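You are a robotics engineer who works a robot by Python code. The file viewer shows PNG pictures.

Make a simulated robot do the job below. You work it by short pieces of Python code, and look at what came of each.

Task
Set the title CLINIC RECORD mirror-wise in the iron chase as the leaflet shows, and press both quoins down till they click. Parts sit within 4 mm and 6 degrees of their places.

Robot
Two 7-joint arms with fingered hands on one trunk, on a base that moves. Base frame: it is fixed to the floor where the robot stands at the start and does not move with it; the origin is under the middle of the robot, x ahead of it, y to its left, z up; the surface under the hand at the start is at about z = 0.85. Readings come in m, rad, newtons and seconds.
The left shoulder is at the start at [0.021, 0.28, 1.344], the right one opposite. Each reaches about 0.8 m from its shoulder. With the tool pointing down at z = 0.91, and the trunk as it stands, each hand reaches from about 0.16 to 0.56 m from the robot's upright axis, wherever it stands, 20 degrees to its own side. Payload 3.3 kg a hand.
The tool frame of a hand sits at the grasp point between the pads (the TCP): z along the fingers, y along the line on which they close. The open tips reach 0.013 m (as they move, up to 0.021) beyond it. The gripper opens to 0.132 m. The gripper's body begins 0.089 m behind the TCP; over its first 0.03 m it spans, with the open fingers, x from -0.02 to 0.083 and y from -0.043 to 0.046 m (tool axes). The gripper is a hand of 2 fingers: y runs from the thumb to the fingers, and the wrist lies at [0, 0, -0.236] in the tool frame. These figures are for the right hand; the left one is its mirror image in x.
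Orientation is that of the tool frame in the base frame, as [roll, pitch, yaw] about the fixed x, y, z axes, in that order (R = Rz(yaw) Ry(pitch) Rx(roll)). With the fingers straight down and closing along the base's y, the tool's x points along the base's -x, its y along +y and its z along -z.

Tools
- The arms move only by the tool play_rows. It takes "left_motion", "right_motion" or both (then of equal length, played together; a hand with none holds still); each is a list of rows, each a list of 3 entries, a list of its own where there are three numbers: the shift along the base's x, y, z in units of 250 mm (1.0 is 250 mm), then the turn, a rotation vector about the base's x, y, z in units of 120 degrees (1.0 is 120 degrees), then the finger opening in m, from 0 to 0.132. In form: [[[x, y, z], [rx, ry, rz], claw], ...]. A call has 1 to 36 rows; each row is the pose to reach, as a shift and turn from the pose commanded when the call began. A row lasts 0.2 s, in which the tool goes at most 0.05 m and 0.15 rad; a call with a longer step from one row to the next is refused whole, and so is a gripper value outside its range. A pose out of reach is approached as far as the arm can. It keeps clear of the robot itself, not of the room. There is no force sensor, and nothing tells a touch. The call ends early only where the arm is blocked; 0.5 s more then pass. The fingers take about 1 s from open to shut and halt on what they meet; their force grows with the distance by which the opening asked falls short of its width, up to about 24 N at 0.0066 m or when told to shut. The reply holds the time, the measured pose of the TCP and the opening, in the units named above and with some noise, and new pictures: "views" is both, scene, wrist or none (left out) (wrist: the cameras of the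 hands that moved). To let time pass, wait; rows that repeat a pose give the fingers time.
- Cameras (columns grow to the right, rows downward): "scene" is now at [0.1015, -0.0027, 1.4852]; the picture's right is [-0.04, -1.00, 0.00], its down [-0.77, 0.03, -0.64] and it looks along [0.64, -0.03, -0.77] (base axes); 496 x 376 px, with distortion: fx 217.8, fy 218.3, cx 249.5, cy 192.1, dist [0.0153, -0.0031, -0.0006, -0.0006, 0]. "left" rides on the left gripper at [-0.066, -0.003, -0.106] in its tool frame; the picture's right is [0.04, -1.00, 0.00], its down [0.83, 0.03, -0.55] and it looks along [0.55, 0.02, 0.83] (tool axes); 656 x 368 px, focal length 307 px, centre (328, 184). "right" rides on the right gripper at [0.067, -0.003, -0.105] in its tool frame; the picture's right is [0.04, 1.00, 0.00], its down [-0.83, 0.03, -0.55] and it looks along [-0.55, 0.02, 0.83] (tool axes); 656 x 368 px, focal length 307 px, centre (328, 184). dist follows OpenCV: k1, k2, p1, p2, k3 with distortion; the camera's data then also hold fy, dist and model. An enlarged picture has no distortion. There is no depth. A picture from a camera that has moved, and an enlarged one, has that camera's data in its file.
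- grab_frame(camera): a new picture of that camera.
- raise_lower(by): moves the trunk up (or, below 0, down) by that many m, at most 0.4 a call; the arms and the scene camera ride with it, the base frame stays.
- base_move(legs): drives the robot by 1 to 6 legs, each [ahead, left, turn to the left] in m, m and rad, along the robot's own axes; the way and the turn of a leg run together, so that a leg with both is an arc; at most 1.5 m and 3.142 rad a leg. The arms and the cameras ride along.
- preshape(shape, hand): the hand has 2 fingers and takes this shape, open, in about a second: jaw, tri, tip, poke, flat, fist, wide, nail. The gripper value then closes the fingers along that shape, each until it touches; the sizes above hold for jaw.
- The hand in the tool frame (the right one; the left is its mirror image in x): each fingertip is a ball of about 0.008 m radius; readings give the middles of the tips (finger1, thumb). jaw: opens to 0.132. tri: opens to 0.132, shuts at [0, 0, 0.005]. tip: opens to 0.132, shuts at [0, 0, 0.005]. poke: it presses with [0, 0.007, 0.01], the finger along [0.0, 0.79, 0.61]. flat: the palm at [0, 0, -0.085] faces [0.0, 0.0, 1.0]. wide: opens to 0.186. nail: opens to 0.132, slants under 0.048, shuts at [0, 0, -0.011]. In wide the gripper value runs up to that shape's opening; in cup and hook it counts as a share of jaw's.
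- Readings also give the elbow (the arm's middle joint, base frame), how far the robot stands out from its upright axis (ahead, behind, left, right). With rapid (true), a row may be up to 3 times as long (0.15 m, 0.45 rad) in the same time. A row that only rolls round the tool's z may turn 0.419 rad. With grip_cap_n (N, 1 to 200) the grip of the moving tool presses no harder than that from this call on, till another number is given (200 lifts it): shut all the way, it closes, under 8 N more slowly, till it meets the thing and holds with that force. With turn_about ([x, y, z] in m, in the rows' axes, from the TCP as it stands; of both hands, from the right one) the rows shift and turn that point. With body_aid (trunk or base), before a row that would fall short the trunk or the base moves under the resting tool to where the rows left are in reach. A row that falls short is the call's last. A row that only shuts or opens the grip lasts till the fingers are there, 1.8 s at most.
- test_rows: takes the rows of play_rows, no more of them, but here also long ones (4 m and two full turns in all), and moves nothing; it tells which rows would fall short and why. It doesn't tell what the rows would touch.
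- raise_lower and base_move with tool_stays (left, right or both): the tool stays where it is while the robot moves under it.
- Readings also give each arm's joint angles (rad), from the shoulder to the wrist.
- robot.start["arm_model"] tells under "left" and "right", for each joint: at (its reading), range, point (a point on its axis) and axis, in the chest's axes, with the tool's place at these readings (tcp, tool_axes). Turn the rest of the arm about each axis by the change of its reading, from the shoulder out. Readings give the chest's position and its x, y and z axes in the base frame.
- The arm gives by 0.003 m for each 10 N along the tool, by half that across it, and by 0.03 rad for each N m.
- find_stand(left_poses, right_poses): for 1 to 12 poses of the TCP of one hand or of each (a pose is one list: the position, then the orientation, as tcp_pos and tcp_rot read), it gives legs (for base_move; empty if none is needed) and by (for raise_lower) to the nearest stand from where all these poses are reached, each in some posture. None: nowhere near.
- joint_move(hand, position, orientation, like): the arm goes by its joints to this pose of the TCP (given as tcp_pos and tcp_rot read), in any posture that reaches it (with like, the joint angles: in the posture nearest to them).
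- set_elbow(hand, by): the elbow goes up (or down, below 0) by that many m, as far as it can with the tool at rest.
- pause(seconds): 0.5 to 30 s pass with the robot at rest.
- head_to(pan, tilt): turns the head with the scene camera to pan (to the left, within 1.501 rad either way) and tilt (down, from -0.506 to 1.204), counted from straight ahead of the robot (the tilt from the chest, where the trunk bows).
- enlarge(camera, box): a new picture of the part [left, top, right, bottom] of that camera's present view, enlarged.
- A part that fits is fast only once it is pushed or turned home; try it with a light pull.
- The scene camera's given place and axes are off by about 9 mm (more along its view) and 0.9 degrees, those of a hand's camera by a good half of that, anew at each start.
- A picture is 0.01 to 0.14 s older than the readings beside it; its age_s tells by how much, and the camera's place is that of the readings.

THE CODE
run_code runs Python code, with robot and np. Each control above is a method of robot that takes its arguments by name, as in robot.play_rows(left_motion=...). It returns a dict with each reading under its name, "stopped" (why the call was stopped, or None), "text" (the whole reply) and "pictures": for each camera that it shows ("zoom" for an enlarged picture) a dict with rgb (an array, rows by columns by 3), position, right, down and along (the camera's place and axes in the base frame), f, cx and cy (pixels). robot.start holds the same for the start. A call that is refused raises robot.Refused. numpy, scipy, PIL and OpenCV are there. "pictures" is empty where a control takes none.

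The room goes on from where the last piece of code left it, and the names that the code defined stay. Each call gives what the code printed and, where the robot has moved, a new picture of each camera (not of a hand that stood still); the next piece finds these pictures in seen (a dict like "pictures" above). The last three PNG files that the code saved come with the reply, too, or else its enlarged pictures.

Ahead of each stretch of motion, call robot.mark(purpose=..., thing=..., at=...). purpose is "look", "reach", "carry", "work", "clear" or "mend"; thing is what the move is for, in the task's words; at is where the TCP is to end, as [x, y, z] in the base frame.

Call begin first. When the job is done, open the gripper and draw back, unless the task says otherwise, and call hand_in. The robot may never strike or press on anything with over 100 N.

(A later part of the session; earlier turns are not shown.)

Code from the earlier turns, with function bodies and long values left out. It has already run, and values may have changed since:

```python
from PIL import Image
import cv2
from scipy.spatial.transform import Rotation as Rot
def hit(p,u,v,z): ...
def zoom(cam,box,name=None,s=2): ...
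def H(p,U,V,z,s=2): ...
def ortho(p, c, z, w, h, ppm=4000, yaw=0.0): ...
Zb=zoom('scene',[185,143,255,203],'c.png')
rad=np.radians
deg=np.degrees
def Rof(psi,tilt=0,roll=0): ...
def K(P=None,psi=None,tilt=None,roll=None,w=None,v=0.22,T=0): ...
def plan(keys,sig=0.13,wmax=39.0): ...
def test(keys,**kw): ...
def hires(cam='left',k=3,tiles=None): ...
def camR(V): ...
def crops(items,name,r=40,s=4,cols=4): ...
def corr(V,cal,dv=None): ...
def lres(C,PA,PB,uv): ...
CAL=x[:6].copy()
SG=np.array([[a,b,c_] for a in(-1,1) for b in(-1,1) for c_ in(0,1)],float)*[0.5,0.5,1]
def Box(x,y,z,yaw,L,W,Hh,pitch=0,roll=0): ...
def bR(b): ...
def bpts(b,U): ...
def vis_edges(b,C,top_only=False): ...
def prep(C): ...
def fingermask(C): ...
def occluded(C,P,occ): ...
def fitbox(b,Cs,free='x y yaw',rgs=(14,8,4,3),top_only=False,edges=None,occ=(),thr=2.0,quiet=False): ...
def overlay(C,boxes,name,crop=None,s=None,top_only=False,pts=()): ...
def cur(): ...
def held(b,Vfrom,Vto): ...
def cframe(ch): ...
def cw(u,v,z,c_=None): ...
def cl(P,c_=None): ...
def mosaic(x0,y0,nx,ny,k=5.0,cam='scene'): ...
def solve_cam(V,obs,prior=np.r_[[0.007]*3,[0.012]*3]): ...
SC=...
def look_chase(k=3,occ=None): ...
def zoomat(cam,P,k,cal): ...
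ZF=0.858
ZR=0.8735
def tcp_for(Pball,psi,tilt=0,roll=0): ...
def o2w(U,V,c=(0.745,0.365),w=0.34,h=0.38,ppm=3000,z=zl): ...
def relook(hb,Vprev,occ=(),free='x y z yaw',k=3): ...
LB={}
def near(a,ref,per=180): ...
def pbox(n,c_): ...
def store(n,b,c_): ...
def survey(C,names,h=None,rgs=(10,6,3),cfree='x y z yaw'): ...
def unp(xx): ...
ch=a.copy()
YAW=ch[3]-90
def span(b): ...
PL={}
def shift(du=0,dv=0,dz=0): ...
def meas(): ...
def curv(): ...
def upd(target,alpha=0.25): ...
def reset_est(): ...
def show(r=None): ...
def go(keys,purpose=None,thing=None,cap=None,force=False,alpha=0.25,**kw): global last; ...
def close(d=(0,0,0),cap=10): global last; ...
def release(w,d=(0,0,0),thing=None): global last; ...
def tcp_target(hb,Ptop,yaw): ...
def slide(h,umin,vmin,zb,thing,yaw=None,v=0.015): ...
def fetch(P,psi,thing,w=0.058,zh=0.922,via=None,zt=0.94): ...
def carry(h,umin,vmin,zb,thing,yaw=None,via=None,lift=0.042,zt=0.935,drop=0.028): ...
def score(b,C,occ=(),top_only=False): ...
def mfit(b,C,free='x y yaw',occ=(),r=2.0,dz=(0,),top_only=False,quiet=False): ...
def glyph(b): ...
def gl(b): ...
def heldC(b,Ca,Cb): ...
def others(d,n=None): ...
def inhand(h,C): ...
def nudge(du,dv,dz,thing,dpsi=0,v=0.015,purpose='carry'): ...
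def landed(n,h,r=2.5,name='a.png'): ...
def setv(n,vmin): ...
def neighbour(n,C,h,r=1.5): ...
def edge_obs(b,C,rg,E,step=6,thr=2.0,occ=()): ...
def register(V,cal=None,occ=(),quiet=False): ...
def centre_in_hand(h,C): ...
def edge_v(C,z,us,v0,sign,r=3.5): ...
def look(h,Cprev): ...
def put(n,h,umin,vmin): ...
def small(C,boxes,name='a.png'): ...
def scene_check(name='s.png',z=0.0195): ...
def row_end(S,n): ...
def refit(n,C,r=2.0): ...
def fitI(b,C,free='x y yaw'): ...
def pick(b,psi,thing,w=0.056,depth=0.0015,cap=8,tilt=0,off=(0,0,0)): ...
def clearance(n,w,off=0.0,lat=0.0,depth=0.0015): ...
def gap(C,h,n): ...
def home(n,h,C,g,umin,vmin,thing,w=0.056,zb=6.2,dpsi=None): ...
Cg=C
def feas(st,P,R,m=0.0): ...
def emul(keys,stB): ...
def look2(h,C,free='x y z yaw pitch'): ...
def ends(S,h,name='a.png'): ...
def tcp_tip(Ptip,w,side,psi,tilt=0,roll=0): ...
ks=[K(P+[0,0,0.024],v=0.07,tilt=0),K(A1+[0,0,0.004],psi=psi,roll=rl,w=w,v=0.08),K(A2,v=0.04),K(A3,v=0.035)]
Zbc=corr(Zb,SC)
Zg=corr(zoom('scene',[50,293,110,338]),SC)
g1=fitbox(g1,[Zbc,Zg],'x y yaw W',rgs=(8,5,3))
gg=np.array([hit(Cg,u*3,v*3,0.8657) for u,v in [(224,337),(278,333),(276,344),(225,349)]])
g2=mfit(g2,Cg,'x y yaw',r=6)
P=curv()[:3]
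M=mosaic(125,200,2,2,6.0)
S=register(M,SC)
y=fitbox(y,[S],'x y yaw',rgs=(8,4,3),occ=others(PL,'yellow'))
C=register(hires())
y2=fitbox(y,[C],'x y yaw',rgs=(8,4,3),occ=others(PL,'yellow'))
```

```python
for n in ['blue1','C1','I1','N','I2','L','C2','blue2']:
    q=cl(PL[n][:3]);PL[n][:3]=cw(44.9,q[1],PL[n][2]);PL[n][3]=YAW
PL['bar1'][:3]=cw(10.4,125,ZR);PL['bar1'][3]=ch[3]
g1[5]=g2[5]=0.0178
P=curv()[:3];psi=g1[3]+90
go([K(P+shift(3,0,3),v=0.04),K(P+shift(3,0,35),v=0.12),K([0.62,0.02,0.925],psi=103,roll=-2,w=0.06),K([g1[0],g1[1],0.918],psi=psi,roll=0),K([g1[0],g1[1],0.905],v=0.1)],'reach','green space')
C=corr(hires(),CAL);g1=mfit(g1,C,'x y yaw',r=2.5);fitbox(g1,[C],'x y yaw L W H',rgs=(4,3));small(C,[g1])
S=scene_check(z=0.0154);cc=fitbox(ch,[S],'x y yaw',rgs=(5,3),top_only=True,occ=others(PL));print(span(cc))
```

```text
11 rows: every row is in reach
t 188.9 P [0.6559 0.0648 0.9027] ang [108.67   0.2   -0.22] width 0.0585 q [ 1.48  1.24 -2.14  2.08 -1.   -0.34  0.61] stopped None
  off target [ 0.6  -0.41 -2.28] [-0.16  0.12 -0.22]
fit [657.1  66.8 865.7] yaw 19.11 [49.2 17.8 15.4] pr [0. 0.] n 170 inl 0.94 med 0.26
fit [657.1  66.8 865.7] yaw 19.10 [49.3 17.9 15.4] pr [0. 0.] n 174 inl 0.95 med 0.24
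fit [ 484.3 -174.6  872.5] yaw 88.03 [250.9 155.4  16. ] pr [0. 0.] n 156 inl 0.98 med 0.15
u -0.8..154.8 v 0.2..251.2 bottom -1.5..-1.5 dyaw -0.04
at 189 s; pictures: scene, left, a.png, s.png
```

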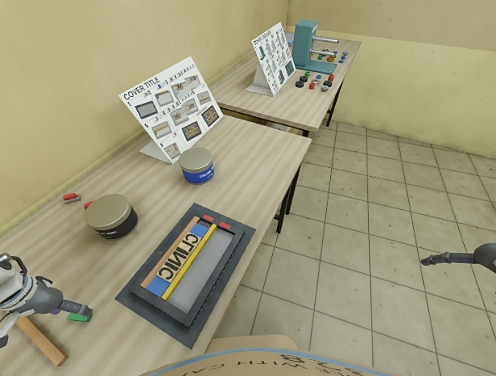

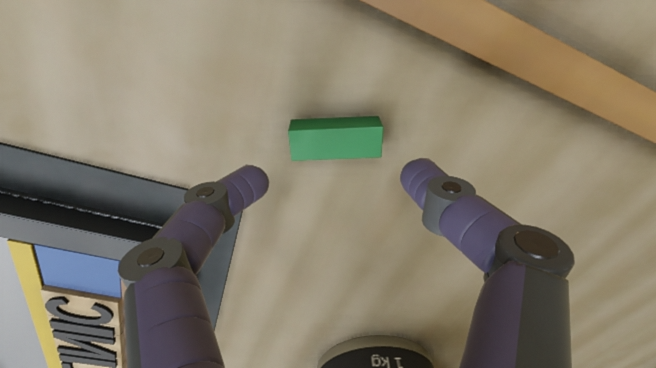

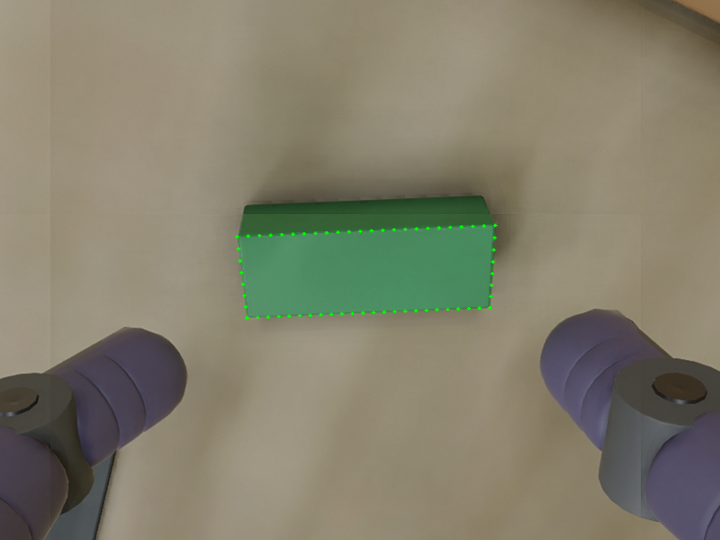

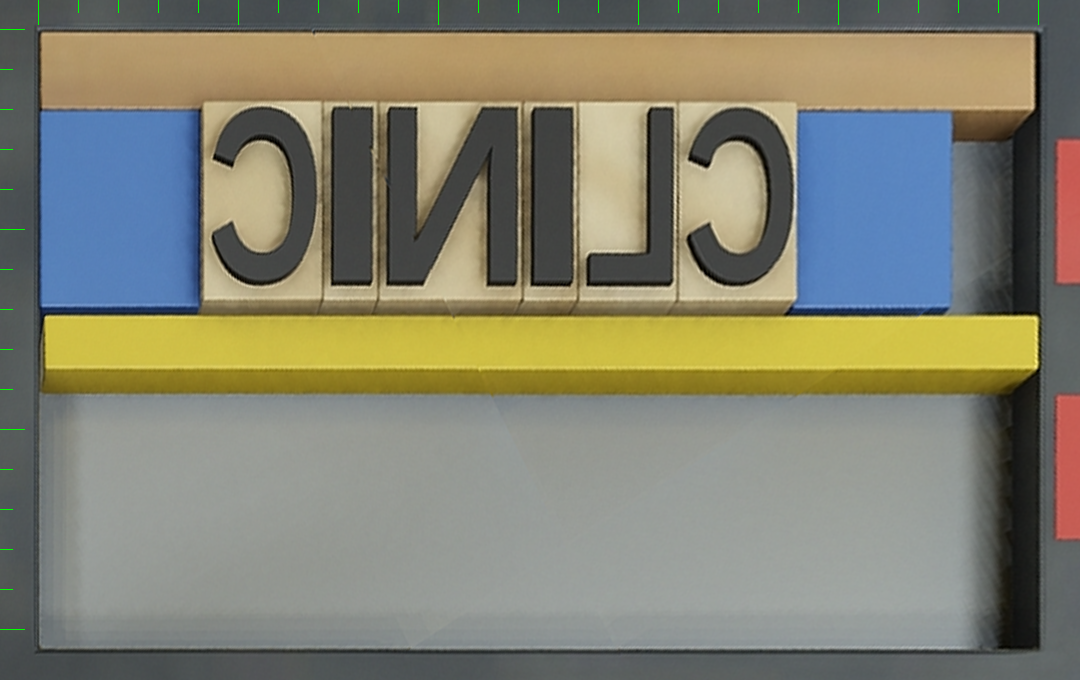

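```python
PL['yellow']=fitbox(PL['yellow'],[S],'x y yaw',rgs=(10,5,3),occ=others(PL,'yellow'));print(span(PL['yellow']))
g1[2]=0.8659
C,h=pick(g1,g1[3]+90,'green space',w=0.058,depth=0.0008)
T,psi=tcp_target(h,cw(88.5+24.6,4+8.9,ZF+0.0195+0.0154),YAW);P=curv()[:3]
go([K(P+[0,0,0.02],v=0.08),K(P+[-0.01,-0.01,0.055],v=0.14),K(T+[0.02,0.012,0.03],psi=psi),K(T+[0,0,0.012],v=0.1),K(T,v=0.06)],'carry','green space')
C,h=look(h,C);h2=fitbox(h,[C],'x y z yaw roll',rgs=(5,3));print(span(h2))
y2=fitbox(PL['yellow'],[C],'x y yaw',rgs=(8,4,3),occ=others(PL,'yellow')+[h]);print(span(y2))
overlay(C,[h2,y2,ch],'a.png',crop=(500,150,1500,850),top_only=True,s=0.9)
```

```text
fit [ 483.  -174.8  873.4] yaw 88.03 [248.4  13.3  15.4] pr [0. 0.] n 272 inl 1.00 med 0.25
u 71.6..85.1 v 1.7..250.1 bottom 0.0..0.0 dyaw -0.05
4 rows: every row is in reach
t 190.0 P [0.6563 0.0677 0.8705] ang [108.98  -0.1   -0.3 ] width 0.0585 q [ 1.37  1.19 -2.15  1.98 -0.87 -0.36  0.55] stopped None
  off target [-0.8   0.82  0.37] [-0.14 -0.1  -0.3 ]
t 191.1 P [0.6573 0.0669 0.8706] ang [109.05   0.05  -0.2 ] width 0.045 q [ 1.37  1.19 -2.15  1.98 -0.87 -0.36  0.55] stopped None
  off [ 0.39 -0.18  0.36]
fit [656.5  67.1 865.9] yaw 18.98 [49.2 17.8 15.4] pr [0. 0.] n 179 inl 0.82 med 0.50
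top rel. balls (tool) [-0.5  0.4 -0.3] yaw rel -0.07
11 rows: every row is in reach
t 194.3 P [ 0.4526 -0.0608  0.8988] ang [87.98 -0.21  0.07] width 0.0441 q [ 1.38  0.35 -2.    2.02 -1.19 -0.38  1.13] stopped None
  off target [0.15 0.43 1.21] [-0.17 -0.2   0.17]
reg [-0.5 -0.2 -0.8 -0.1  0.5 -0.1] [(98, 0.68), (155, 0.01)]
held u 88.9..138.2 v 3.7..21.7 bottom 19.8..20.1 dyaw -0.17
fit [451.3 -60.3 893.9] yaw -1.99 [49.2 17.8 15.4] pr [0.29 0.01] n 178 inl 0.96 med 0.24
u 89.2..138.5 v 3.6..21.5 bottom 20.4..20.7 dyaw -0.07
fit [ 483.1 -172.5  873.4] yaw 88.02 [248.4  13.3  15.4] pr [0. 0.] n 292 inl 0.80 med 0.27
u 71.5..85.1 v -0.6..247.8 bottom 0.0..0.0 dyaw -0.06
at 194 s; pictures: scene, left, a.png
```

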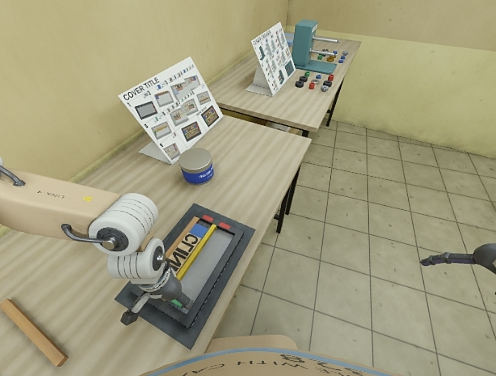

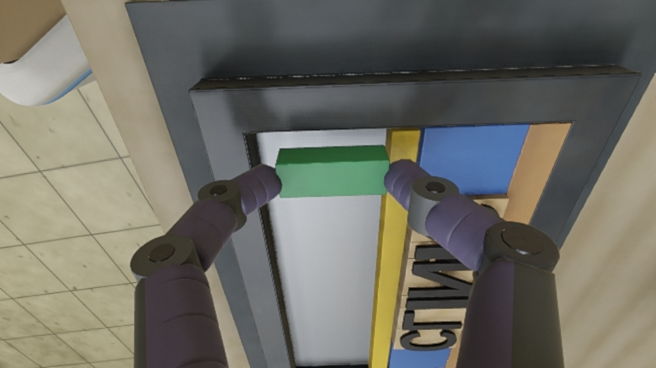

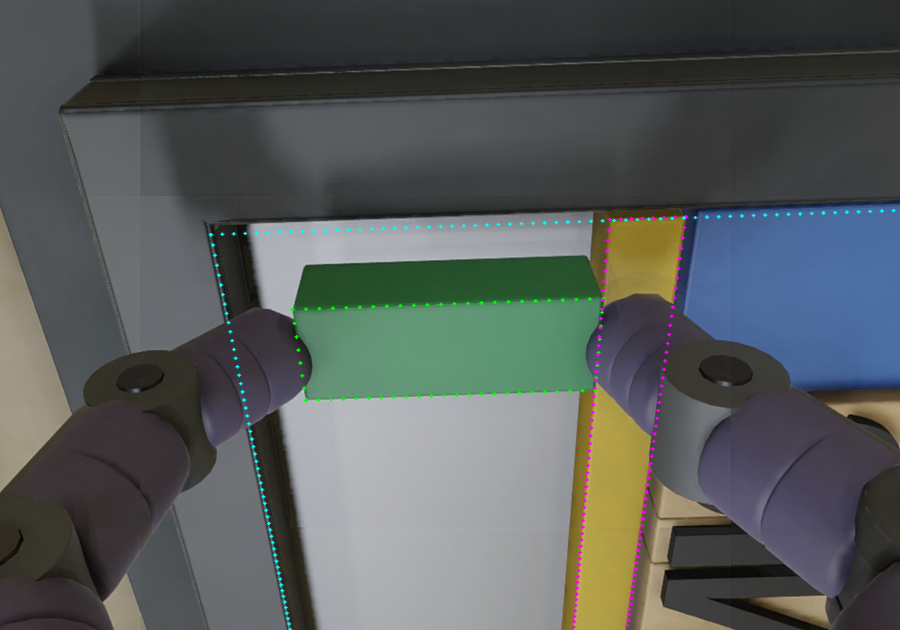

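```python
s=meas();P1=s[:3]+shift(-1.5,-2.0,-9.2);P2=s[:3]+shift(-5.6,-4.7,-9.2)
go([K(P1,psi=s[3]+0.1,v=0.025),K(P1,T=0.1),K(P2,v=0.015)],'carry','green space',sig=0.06)
C,h=look(h2,C);h2=fitbox(h,[C],'x y z yaw roll',rgs=(5,3));print(span(h2))
overlay(C,[h2,ch],'a.png',crop=(600,250,1400,750),top_only=True,s=0.9)
```

```text
5 rows: every row is in reach
t 195.6 P [ 0.4581 -0.0568  0.8916] ang [88.  -0.1  0.1] width 0.044 q [ 1.36  0.38 -2.02  2.02 -1.17 -0.4   1.09] stopped None
  off target [-0.2  -0.52  2.03] [-0.08 -0.04  0.16]
reg [ 0.4 -0.6 -1.   0.4 -0.   0.3] [(126, 0.25), (144, 0.03)]
held u 82.9..132.2 v -0.3..17.6 bottom 13.0..13.2 dyaw -0.03
fit [458.5 -54.7 889.6] yaw -1.90 [49.2 17.8 15.4] pr [0.3  1.45] n 174 inl 0.90 med 0.27
u 82.3..131.5 v -2.6..15.6 bottom 15.9..16.6 dyaw 0.02
at 196 s; pictures: scene, left, a.png
```

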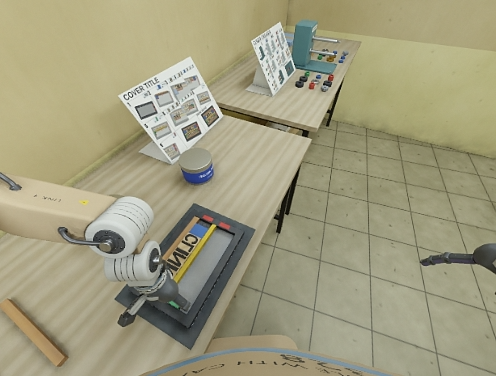

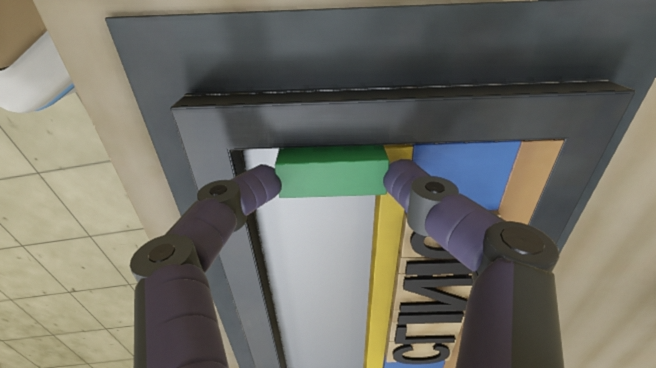

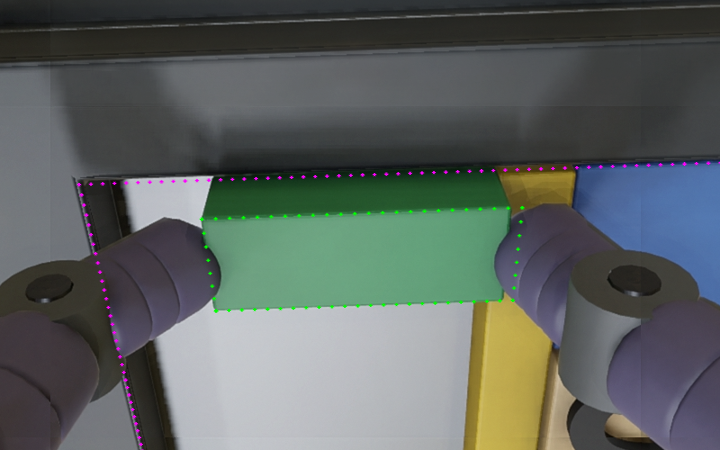

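```python
release(0.056,(0,0,0.0005),'green space')
C=register(hires());put('green1',h,83.8,0.8);small(C,[PL['green1']],'b.png')
```

```text
t 196.8 P [ 0.4586 -0.0567  0.8916] ang [88.   -0.13  0.04] width 0.0561 q [ 1.36  0.38 -2.02  2.02 -1.17 -0.4   1.09] stopped None
reg [ 0.3 -0.5 -1.   0.4  0.   0.3] [(125, 0.3), (148, 0.01)]
at 197 s; pictures: scene, left, b.png
```

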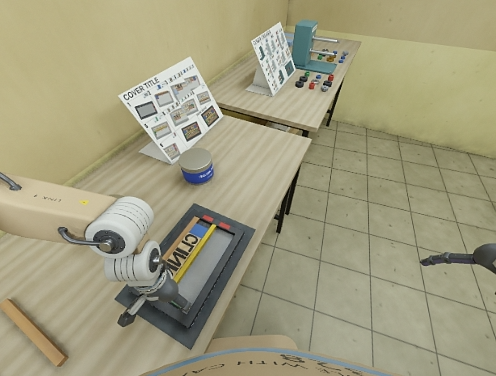

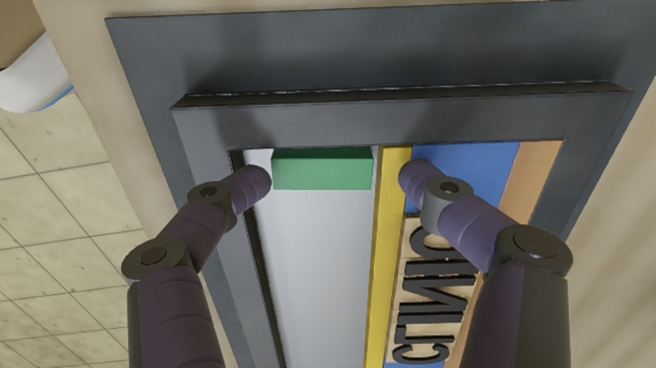

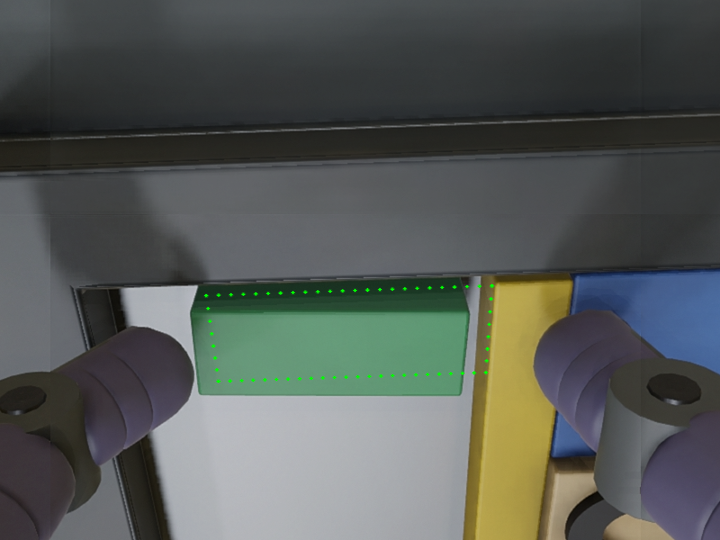

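```python
g=PL['green1'].copy();g[:3]+=shift(3.7,3.3,0);g[3]-=2
g=mfit(g,C,'x y yaw',occ=others(PL,'green1'),r=2);print(span(g));PL['green1']=g
q=cl(bpts(g,SG[1::2]));ne=q[q[:,0]>120].mean(0);print(ne)
w=0.056;rl=-9;psi=ch[3];vv=ne[1]
A1=tcp_tip(cw(ne[0]+9.5,vv,ZF+0.024),w,1,psi,0,rl);A2=tcp_tip(cw(ne[0]+9,vv,ZF+0.0178),w,1,psi,0,rl);A3=tcp_tip(cw(83.1+49.2+6.4,vv-1.5,ZF+0.0172),w,1,psi,0,rl)
go([K(A1,psi=psi,tilt=0,roll=rl,v=0.04),K(A2,v=0.025),K(A3,v=0.015)],'mend','green space',sig=0.06)
C=register(hires());g[:3]=cw(83.3+24.6,cl(g[:3])[1]-1,g[2]);g=mfit(g,C,'x y yaw',occ=others(PL,'green1'),r=2.5);print(span(g));PL['green1']=g
y2=fitbox(PL['yellow'],[C],'x y yaw',rgs=(14,8,4,3),occ=others(PL,'yellow'));print(span(y2));small(C,[g,y2])
```

```text
fit [453.  -61.6 873.4] yaw -4.42 [49.2 17.8 15.4] pr [0. 0.] n 157 inl 0.82 med 0.27
u 87.2..137.1 v 3.8..23.7 bottom 0.0..0.0 dyaw -2.49
[136.7363  12.7147  15.4   ]
6 rows: every row is in reach
t 198.3 P [ 0.4614 -0.0596  0.8859] ang [87.96  0.08 -8.98] width 0.0569 q [ 1.4   0.17 -2.12  1.98 -1.25 -0.43  1.32] stopped None
  off target [ 0.12 -0.28  0.41] [-0.12  0.08  0.02]
reg [ 0.3 -0.  -0.4 -0.  -0.1  0.1] [(122, 0.49), (97, 0.02)]
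fit [456.9 -60.9 873.4] yaw -4.62 [49.2 17.8 15.4] pr [0. 0.] n 124 inl 0.92 med 0.25
u 83.3..133.3 v 2.9..23.0 bottom 0.0..0.0 dyaw -2.70
fit [ 484.3 -172.7  873.4] yaw 87.84 [248.4  13.3  15.4] pr [0. 0.] n 286 inl 0.73 med 0.48
u 70.0..84.3 v -0.5..248.0 bottom 0.0..0.0 dyaw -0.24
at 198 s; pictures: scene, left, a.png
```

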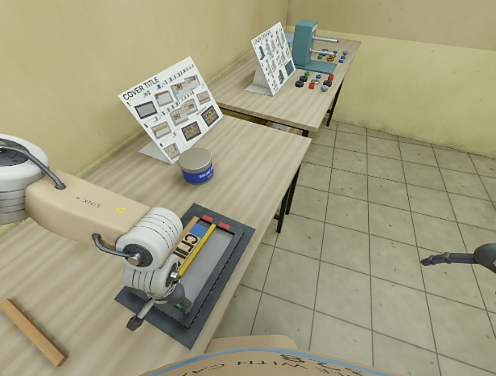

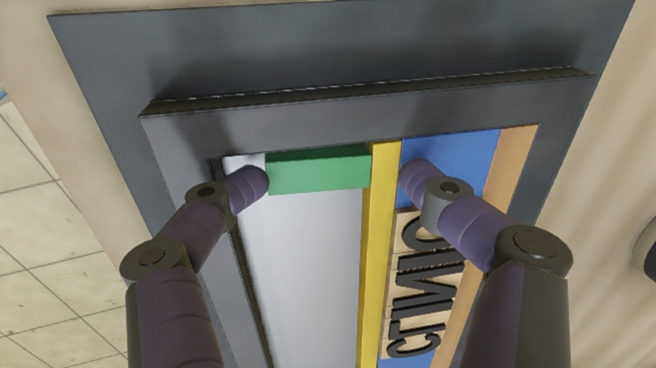

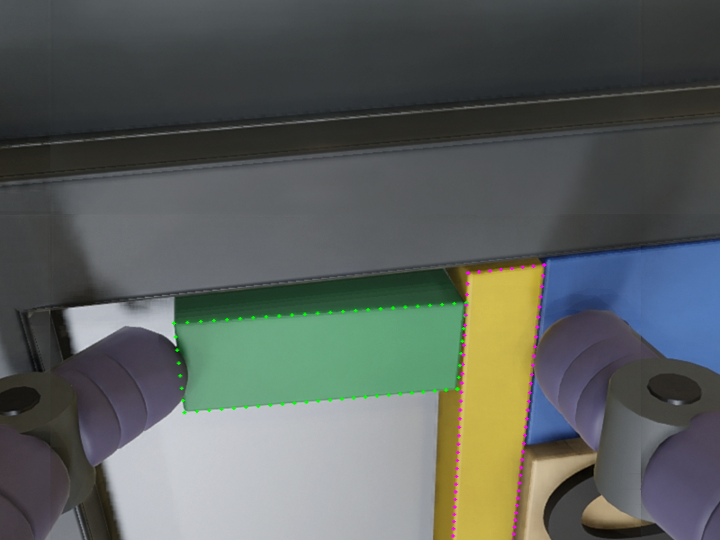

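```python
PL['yellow'][:3]=cw(77.1,125.5,ZR);PL['yellow'][3]=ch[3]-0.24
b=LB['D'];psi=b[3]+90;P=curv()[:3]
go([K(P+shift(2.2,0,0.6),v=0.015),K(P+shift(2.2,0,14),v=0.07),K(P+shift(0,0,45),v=0.14),K([0.62,0.08,0.94],psi=48,roll=0,w=0.057),K([b[0],b[1],0.937],psi=psi),K([b[0],b[1],0.922],v=0.1)],'reach','letter D',sig=0.09)
C=corr(hires(),CAL);b=refit('D',C,r=1.5);fitbox(b,[C],'x y yaw L W',rgs=(4,3),occ=others(LB,'D'));refit('G',C);small(C,[b,LB['G']]);print(clearance('D',0.0555,0.0012))
S=scene_check(z=0.0154)
```

```text
16 rows: every row is in reach
t 202.5 P [0.6221 0.2704 0.9226] ang [5.21 0.29 0.04] width 0.0555 q [ 1.49  2.15 -2.25  2.34 -0.96 -0.45 -1.93] stopped None
  off target [0.22 0.   0.64] [0.17 0.27 0.04]
fit [621.4 271.5 876. ] yaw -84.46 [48.9 38.  19.5] pr [0. 0.] n 157 inl 0.92 med 0.31
fit [621.7 271.5 876. ] yaw -84.47 [49.1 37.4 19.5] pr [0. 0.] n 160 inl 0.90 med 0.25
fit [626.9 332.7 876. ] yaw 177.99 [48.9 40.  19.5] pr [0. 0.] n 229 inl 0.79 med 0.42
[(np.float64(47.7), 'F'), (np.float64(-2.3), 'G')]
at 203 s; pictures: scene, left, a.png, s.png
```

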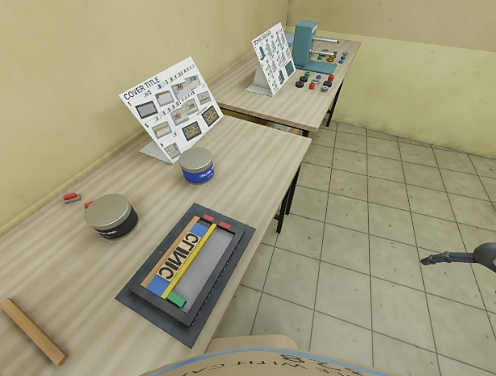

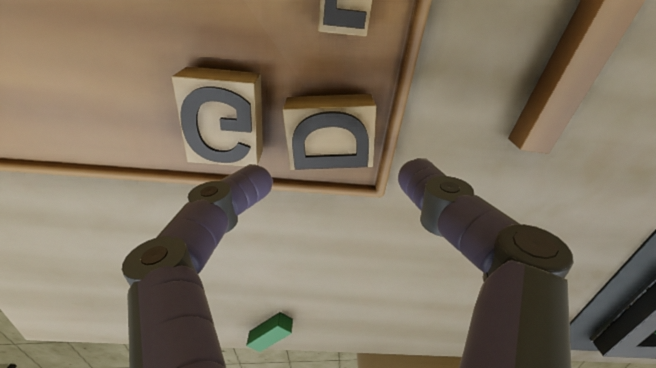

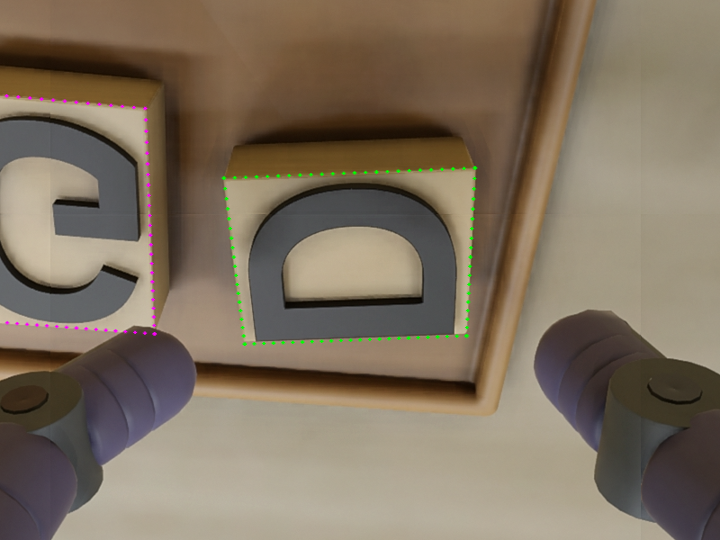

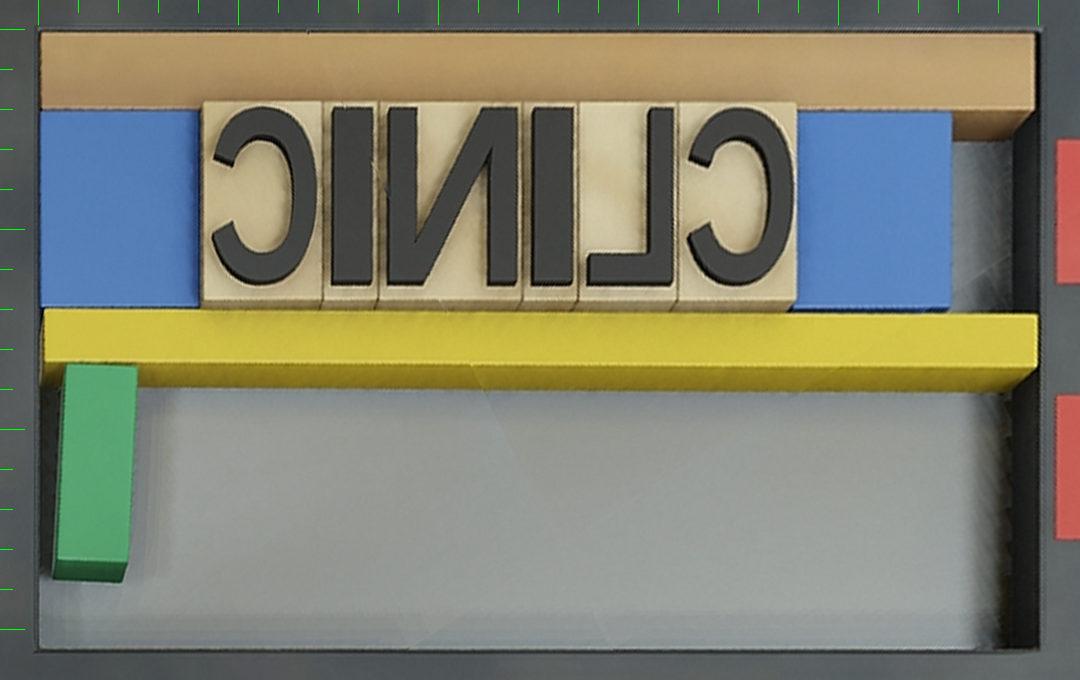

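```python
g=PL['green1'];g[:3]=cw(108.3,14.8,g[2]);g=fitbox(g,[S],'x y yaw',rgs=(6,4,3),occ=others(PL,'green1'));print(span(g));PL['green1']=g
b=LB.pop('D');b[:2]=0.6216,0.2715;b[5]=0.0375;psi=b[3]+180
G=tcp_for(b[:3]-[0,0,0.0015],psi)
T2=cw(113,47,0.889)
test([K(G+[0,0,0.024],psi=psi,w=0.048),K(G),K(G+[0,0,0.05]),K([0.6,0.08,0.935],psi=140),K(T2+[0,0,0.03],psi=178),K(T2)])
```

```text
fit [456.9 -62.8 873.4] yaw -4.32 [49.2 17.8 15.4] pr [0. 0.] n 69 inl 0.87 med 0.26
u 83.3..133.2 v 4.9..24.7 bottom 0.0..0.0 dyaw -2.39
27 rows: every row is in reach
at 203 s; pictures: scene
```

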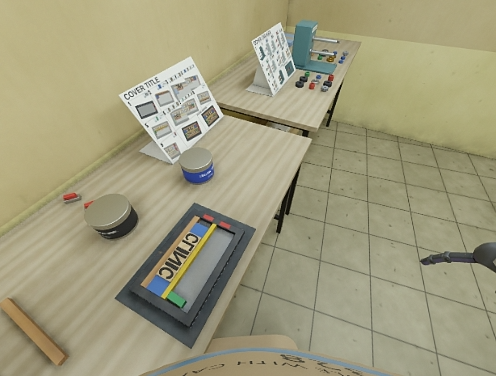

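```python
go([K(G+[0,0,0.022],psi=psi,tilt=0,roll=0,w=0.048),K(G+[0,0,0.014],v=0.05),K(G,v=0.05)],'reach','letter D')
e=G-(cur()[0]+curv()[:3])/2;close(e if np.abs(e).max()>0.0013 else (0,0,0),cap=8)
C=corr(hires(),CAL);h=centre_in_hand(b,C);h=centre_in_hand(mfit(h,C,'x y yaw',r=1.2),C);print(inhand(h,C));small(C,[h],'b.png')
carry(h,88.5,29.5,8.3,'letter D',yaw=near(YAW,h[3]+85,360),via=[0.60,0.08,0.935])
C,h=look(h,C);g=mfit(PL['green1'],C,'x y yaw',occ=[h],r=1.5);print(span(g))
y2=fitbox(PL['yellow'],[C],'x y yaw',rgs=(8,4,3),occ=others(PL,'yellow')+[h]);print(span(y2));small(C,[h,g,y2])
```

```text
15 rows: every row is in reach
t 205.9 P [0.6209 0.2709 0.8793] ang [95.4  -0.2   0.07] width 0.0478 q [ 1.71  2.14 -2.52  2.2  -0.88 -0.52 -0.48] stopped None
  off target [-0.67 -0.6  -0.22] [-0.14 -0.2   0.07]
t 207.0 P [0.6207 0.2711 0.8794] ang [95.41 -0.18  0.07] width 0.0333 q [ 1.71  2.14 -2.52  2.2  -0.88 -0.52 -0.48] stopped None
  off [-0.7  -0.28 -0.05]
fit [620.1 271.8 876. ] yaw -84.18 [48.9 37.5 19.5] pr [0. 0.] n 180 inl 0.58 med 0.74
[-0.7  0.4 -1.6]
17 rows: every row is in reach
t 211.5 P [ 0.452  -0.0964  0.8905] ang [177.6   -0.05   0.13] width 0.033 q [ 1.36  0.31 -1.96  1.87 -1.19 -0.33  2.59] stopped None
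  off target [ 0.24 -0.72  1.35] [-0.07  0.03  0.1 ]
reg [-0.   0.4 -1.2  0.5  0.9  0.6] [(287, 0.56), (75, 0.02), (17, 0.05)]
held u 88.3..137.3 v 29.8..67.3 bottom 8.4..8.4 dyaw -0.03
fit [457.1 -62.7 873.4] yaw -4.76 [49.2 17.8 15.4] pr [0. 0.] n 130 inl 0.76 med 0.47
u 82.9..133.0 v 4.6..24.8 bottom 0.0..0.0 dyaw -2.84
fit [ 484.1 -174.5  873.5] yaw 87.82 [248.4  13.3  15.4] pr [0. 0.] n 379 inl 0.80 med 0.51
u 70.1..84.5 v 1.3..249.8 bottom 0.1..0.1 dyaw -0.26
at 212 s; pictures: scene, left, b.png, a.png
```

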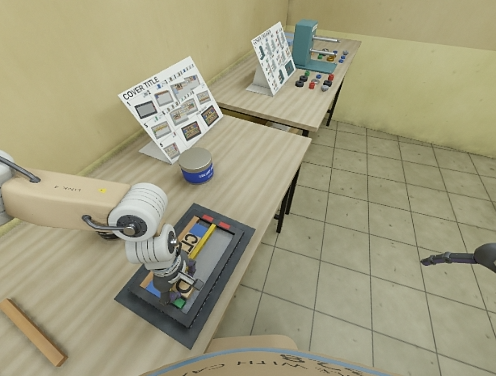

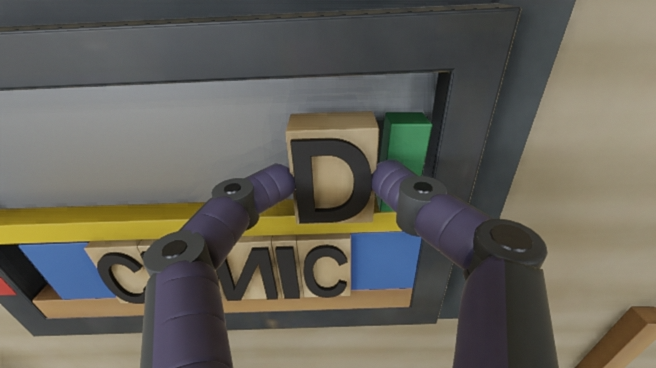

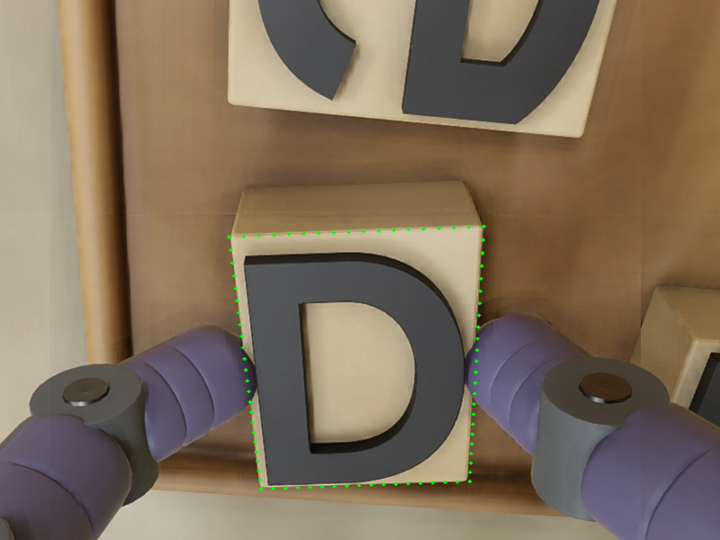

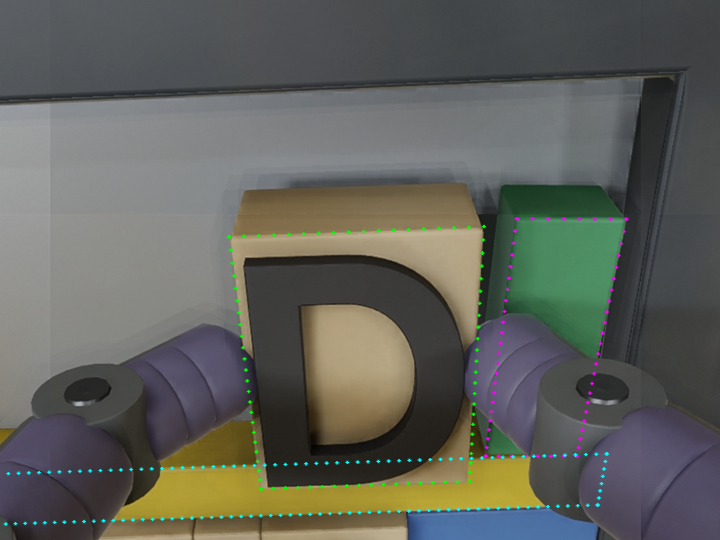

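```python
s=meas();P1=s[:3]+shift(-3.8,-6,-1.1);P2=s[:3]+shift(-4.7,-11.7,-1.1)
go([K(P1,v=0.02),K(P2,v=0.015)],'carry','letter D',sig=0.06)
C,h=look(h,C);g[:3]=cw(108,9.3,g[2]);g[3]=YAW;g=mfit(g,C,'x y yaw',occ=[h],r=1.5);print(span(g));PL['green1']=g
release(0.045,thing='letter D')
C=register(hires());put('D',h,83.6,18.5);b=mfit(PL['D'],C,'x y yaw',occ=others(PL,'D'),r=1.5);print(span(b));small(C,[b,g])
```

```text
5 rows: every row is in reach
t 213.0 P [ 0.4556 -0.085   0.8889] ang [177.76  -0.12   0.08] width 0.033 q [ 1.35  0.35 -1.96  1.91 -1.19 -0.35  2.59] stopped None
  off target [-1.5  -0.15 -0.58] [ 0.11 -0.05  0.02]
reg [ 1.  -0.2  0.3 -0.2 -0.1 -0.6] [(277, 0.42), (86, 0.17)]
held u 84.0..133.0 v 19.0..56.5 bottom 8.3..8.3 dyaw 0.06
fit [456.3 -57.8 873.4] yaw -1.74 [49.2 17.8 15.4] pr [0. 0.] n 78 inl 0.78 med 0.31
u 84.3..133.6 v 0.8..18.8 bottom 0.0..0.0 dyaw 0.19
t 213.9 P [ 0.4557 -0.0849  0.8889] ang [177.74  -0.09   0.06] width 0.0455 q [ 1.35  0.34 -1.96  1.91 -1.19 -0.35  2.59] stopped None
reg [ 0.8 -0.1  0.3 -0.  -0.  -0.8] [(275, 0.44), (88, 0.19)]
fit [455.3 -85.7 877.5] yaw -2.08 [48.9 37.5 19.5] pr [0. 0.] n 126 inl 0.78 med 0.54
u 84.5..133.5 v 18.9..56.6 bottom 0.0..0.0 dyaw -0.16
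at 214 s; pictures: scene, left, a.png
```

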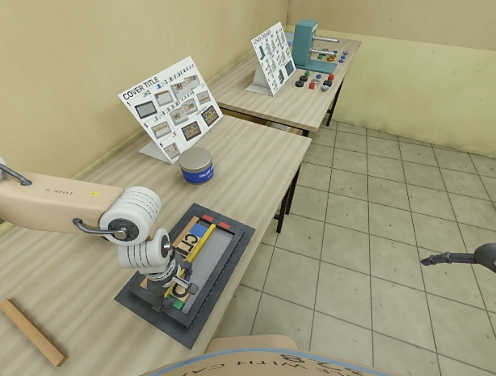

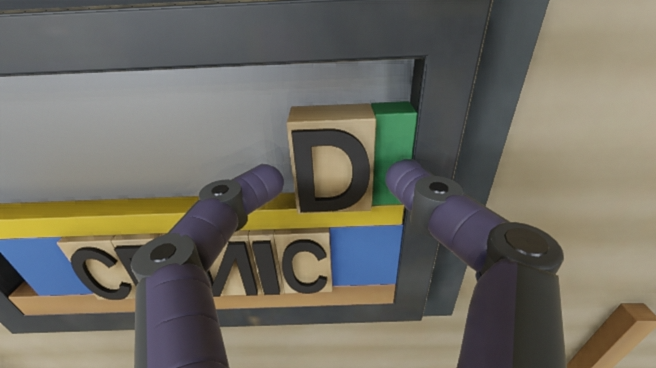

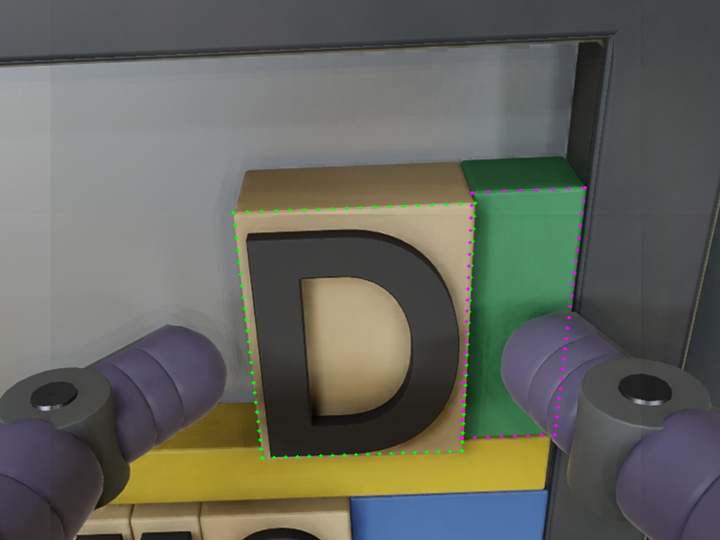

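```python
b=LB['Rr'];psi=b[3]+90
V,C=fetch(b[:2],psi,'letter R')
b=refit('Rr',C,r=1.5);fitbox(b,[C],'x y yaw L W',rgs=(4,3),occ=others(LB,'Rr'));small(C,[b]);print(clearance('Rr',0.057))
S=scene_check();row_end(S,'D')
```

```text
27 rows: left hand would fall short: row 26, 27 (row 26: joint 5, 7 at its end (1 is at the shoulder); short by 0.001 m and 0.75 rad; another posture of the arm reaches the last pose; with body_aid the robot looks for a place from which the rows are in reach)
Traceback (most recent call last):
  File "code100", line 3, in <module>
    V,C=fetch(b[:2],psi,'letter R')
        ~~~~~^^^^^^^^^^^^^^^^^^^^^^
  File "code57", line 7, in fetch
    go([K(s[:3]+[0,0,0.012],v=0.08),K(P0,v=0.14),K(via,psi=s[3]+(psi-s[3])*d1/(d1+d2),w=w,tilt=0,roll=0),K(A,psi=psi),K([P[0],P[1],zh],v=0.1)],'reach',thing)
    ~~^^^^^^^^^^^^^^^^^^^^^^^^^^^^^^^^^^^^^^^^^^^^^^^^^^^^^^^^^^^^^^^^^^^^^^^^^^^^^^^^^^^^^^^^^^^^^^^^^^^^^^^^^^^^^^^^^^^^^^^^^^^^^^^^^^^^^^^^^^^^^^^^^^^^^^^
  File "code56", line 15, in go
    if not test(keys,**kw) and not force: raise RuntimeError('not in reach')
                                          ^^^^^^^^^^^^^^^^^^^^^^^^^^^^^^^^^^
RuntimeError: not in reach
at 214 s; pictures: scene
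```

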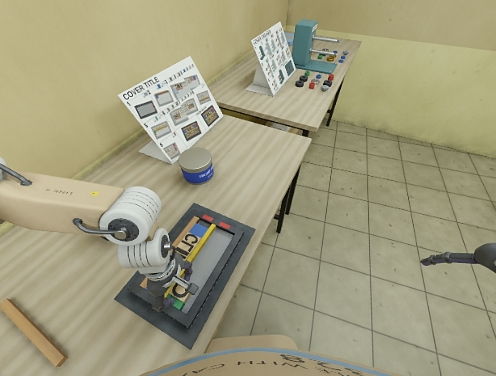

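```python
p=robot.grab_frame(camera='scene')['pictures']['scene']
Image.fromarray(cv2.resize(p['rgb'].astype(np.uint8),None,fx=2.5,fy=2.5,interpolation=cv2.INTER_CUBIC)).save('s.png')
```

```text
at 214 s; pictures: s.png
```

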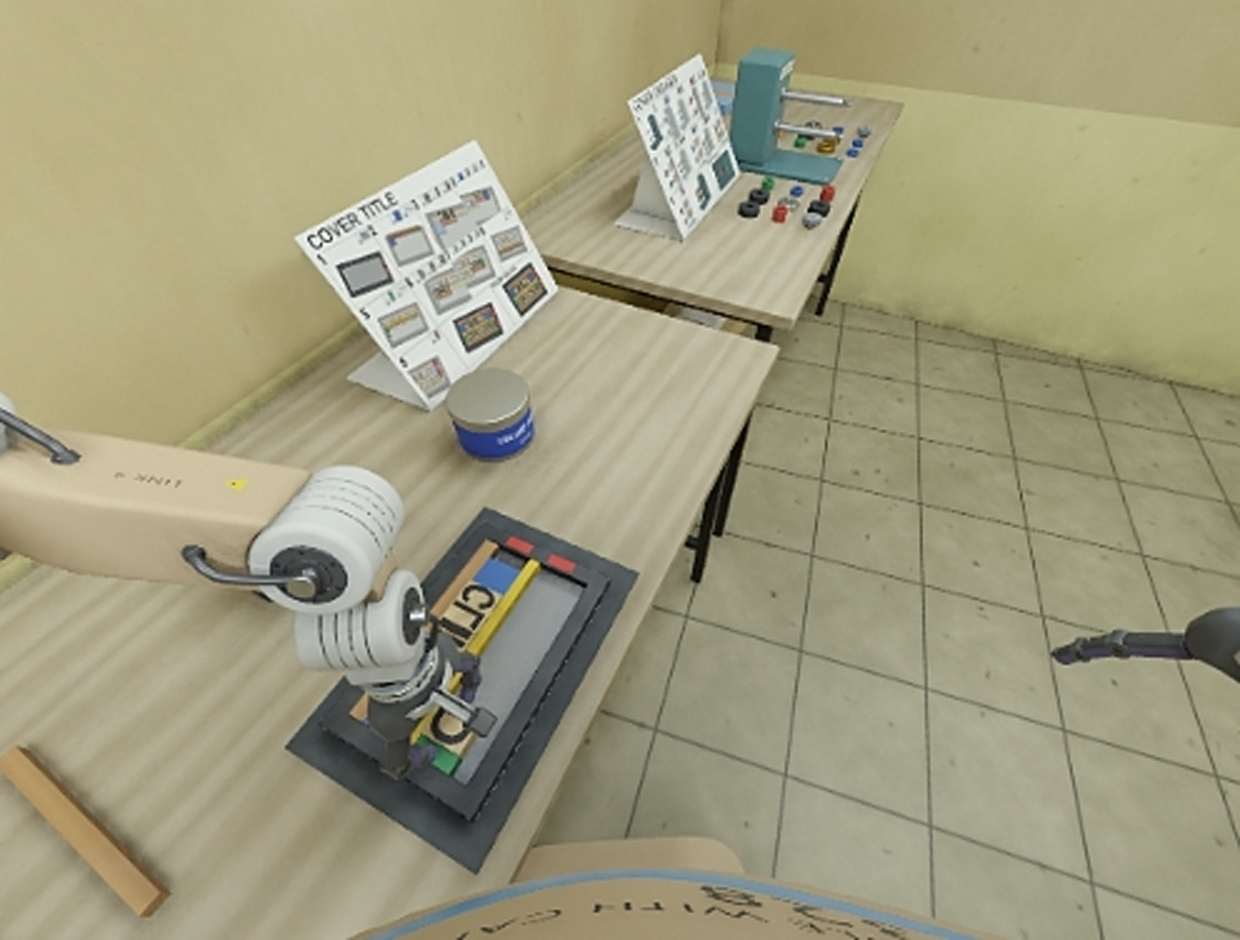

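```python
def torows(s0,S):
    R0_=Rof(*s0[3:6]);rows=[];prev=np.zeros(3)
    for s in S:
        rv=Rot.from_matrix(Rof(*s[3:6])@R0_.T).as_rotvec();a=np.linalg.norm(rv)
        if a>1e-6:
            c=[rv,rv/a*(a-2*np.pi)];rv=min(c,key=lambda x:np.linalg.norm(x-prev))
        prev=rv
        rows.append([[float(x) for x in (s[:3]-s0[:3])/0.25],[float(x) for x in rv/rad(120)],float(np.clip(s[6],0,0.132))])
    return rows
def fkeys(P,psi,w=0.058,zh=0.922,via=None,zt=0.94):
    s=curv();P0=s[:3]+[0,0,0.03];A=np.array([P[0],P[1],zh+0.015]);via=np.array([0.68,0.10,zt]) if via is None else np.array(via)
    d1=np.linalg.norm(via-P0);d2=np.linalg.norm(A-via)
    return [K(s[:3]+[0,0,0.012],v=0.08),K(P0,v=0.14),K(via,psi=s[3]+(psi-s[3])*d1/(d1+d2),w=w,tilt=0,roll=0),K(A,psi=psi),K([P[0],P[1],zh],v=0.1)]
for psi in (-5,175):
    ks=fkeys(LB['Rr'],psi)+[K(LB['Rr'][:3]+[0,0,0.003])]
    s0,S=plan(ks);rows=torows(s0,S)
    if len(rows)>36: rows=[rows[i] for i in np.round(np.linspace(0,len(rows)-1,36)).astype(int)]
    print(psi,len(S),robot.test_rows(left_motion=rows)['text'])
Image.fromarray(np.zeros((8,8,3),np.uint8)).save('a.png')
```

```text
-5 28 every row is in reach
left fingertips at the last pose, as now bent (base frame): [[0.806, 0.285, 0.873], [0.801, 0.224, 0.873]]
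175 16 every row is in reach
left fingertips at the last pose, as now bent (base frame): [[0.801, 0.224, 0.873], [0.806, 0.285, 0.873]]
at 214 s; pictures: scene, a.png
```

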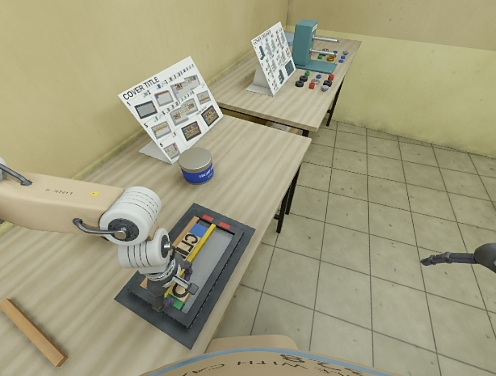

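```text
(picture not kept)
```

```python
V,C=fetch(LB['Rr'],-5.0,'letter R')
b=refit('Rr',C,r=1.5)
overlay(C,[b]+[LB[n] for n in ('F','P','Cm')],'a.png',top_only=True)
print(clearance('Rr',0.056))
```

```text
27 rows: every row is in reach
t 220.4 P [0.8024 0.2534 0.921 ] ang [-5.25  0.37 -0.02] width 0.057 q [ 1.57  1.81 -2.1   1.6  -1.03 -0.01 -2.35] stopped None
  off target [ 1.15 -2.43 -0.98] [-0.25  0.37 -0.02]
fit [801.1 255.1 876. ] yaw -94.63 [48.9 32.2 19.5] pr [0. 0.] n 102 inl 0.80 med 0.47
[(np.float64(74.5), 'F'), (np.float64(11.0), 'P')]
at 220 s; pictures: scene, left, a.png
```

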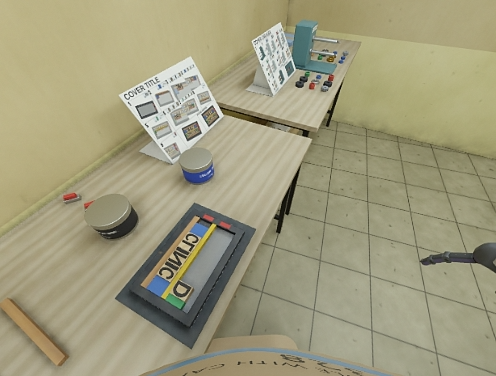

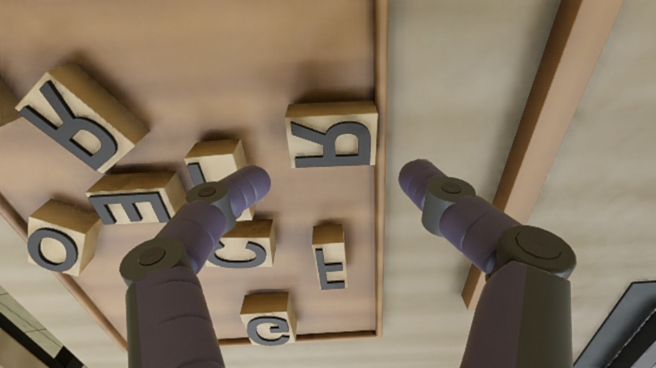

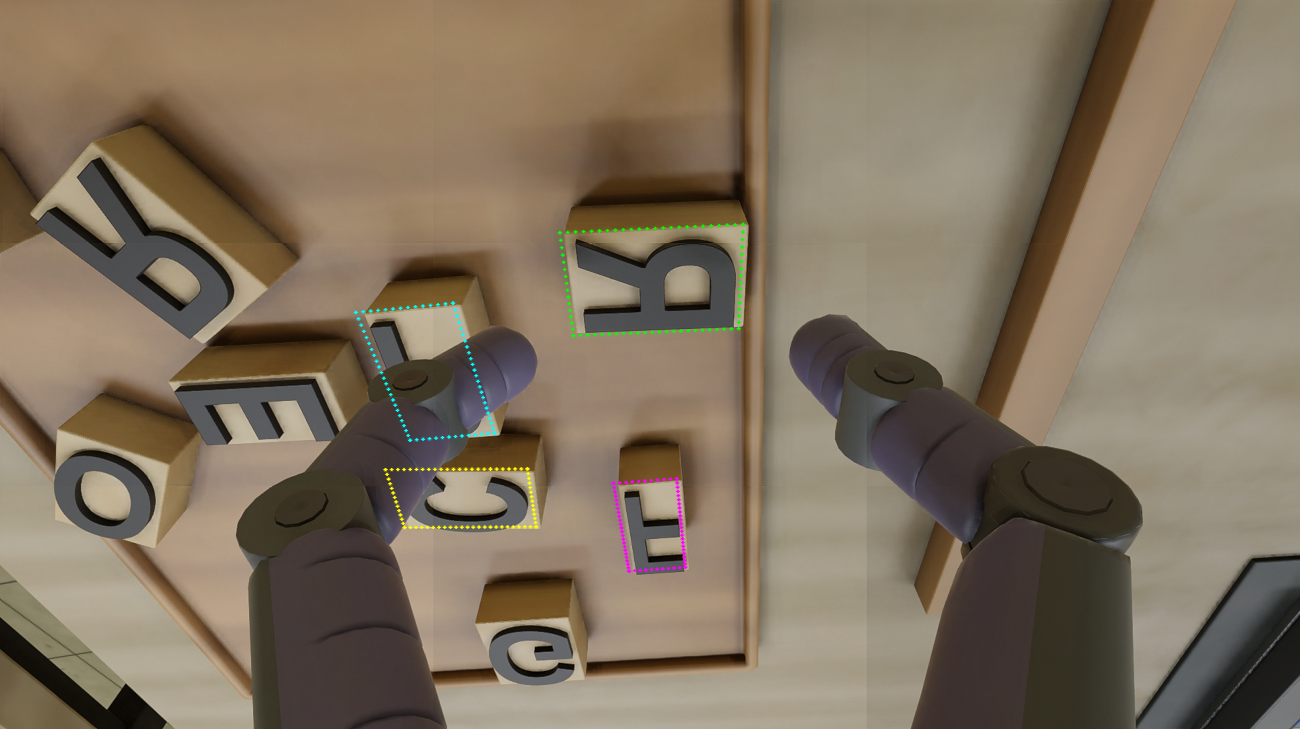

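```python
CR=C
S=scene_check(z=0.0195);row_end(S,'D');print(span(PL['D']))
k=1968/1300
crops([(C,745*k,660*k),(C,745*k,210*k),(C,600*k,670*k),(C,260*k,690*k)],'b.png',r=70,s=4,cols=2)
```

```text
D right edge [56.3 56.3 56.3 56.2 56.1 56.3 56.3]
u 83.6..132.5 v 18.5..56.0 bottom 0.0..0.0 dyaw 0.00
at 220 s; pictures: s.png, b.png
```

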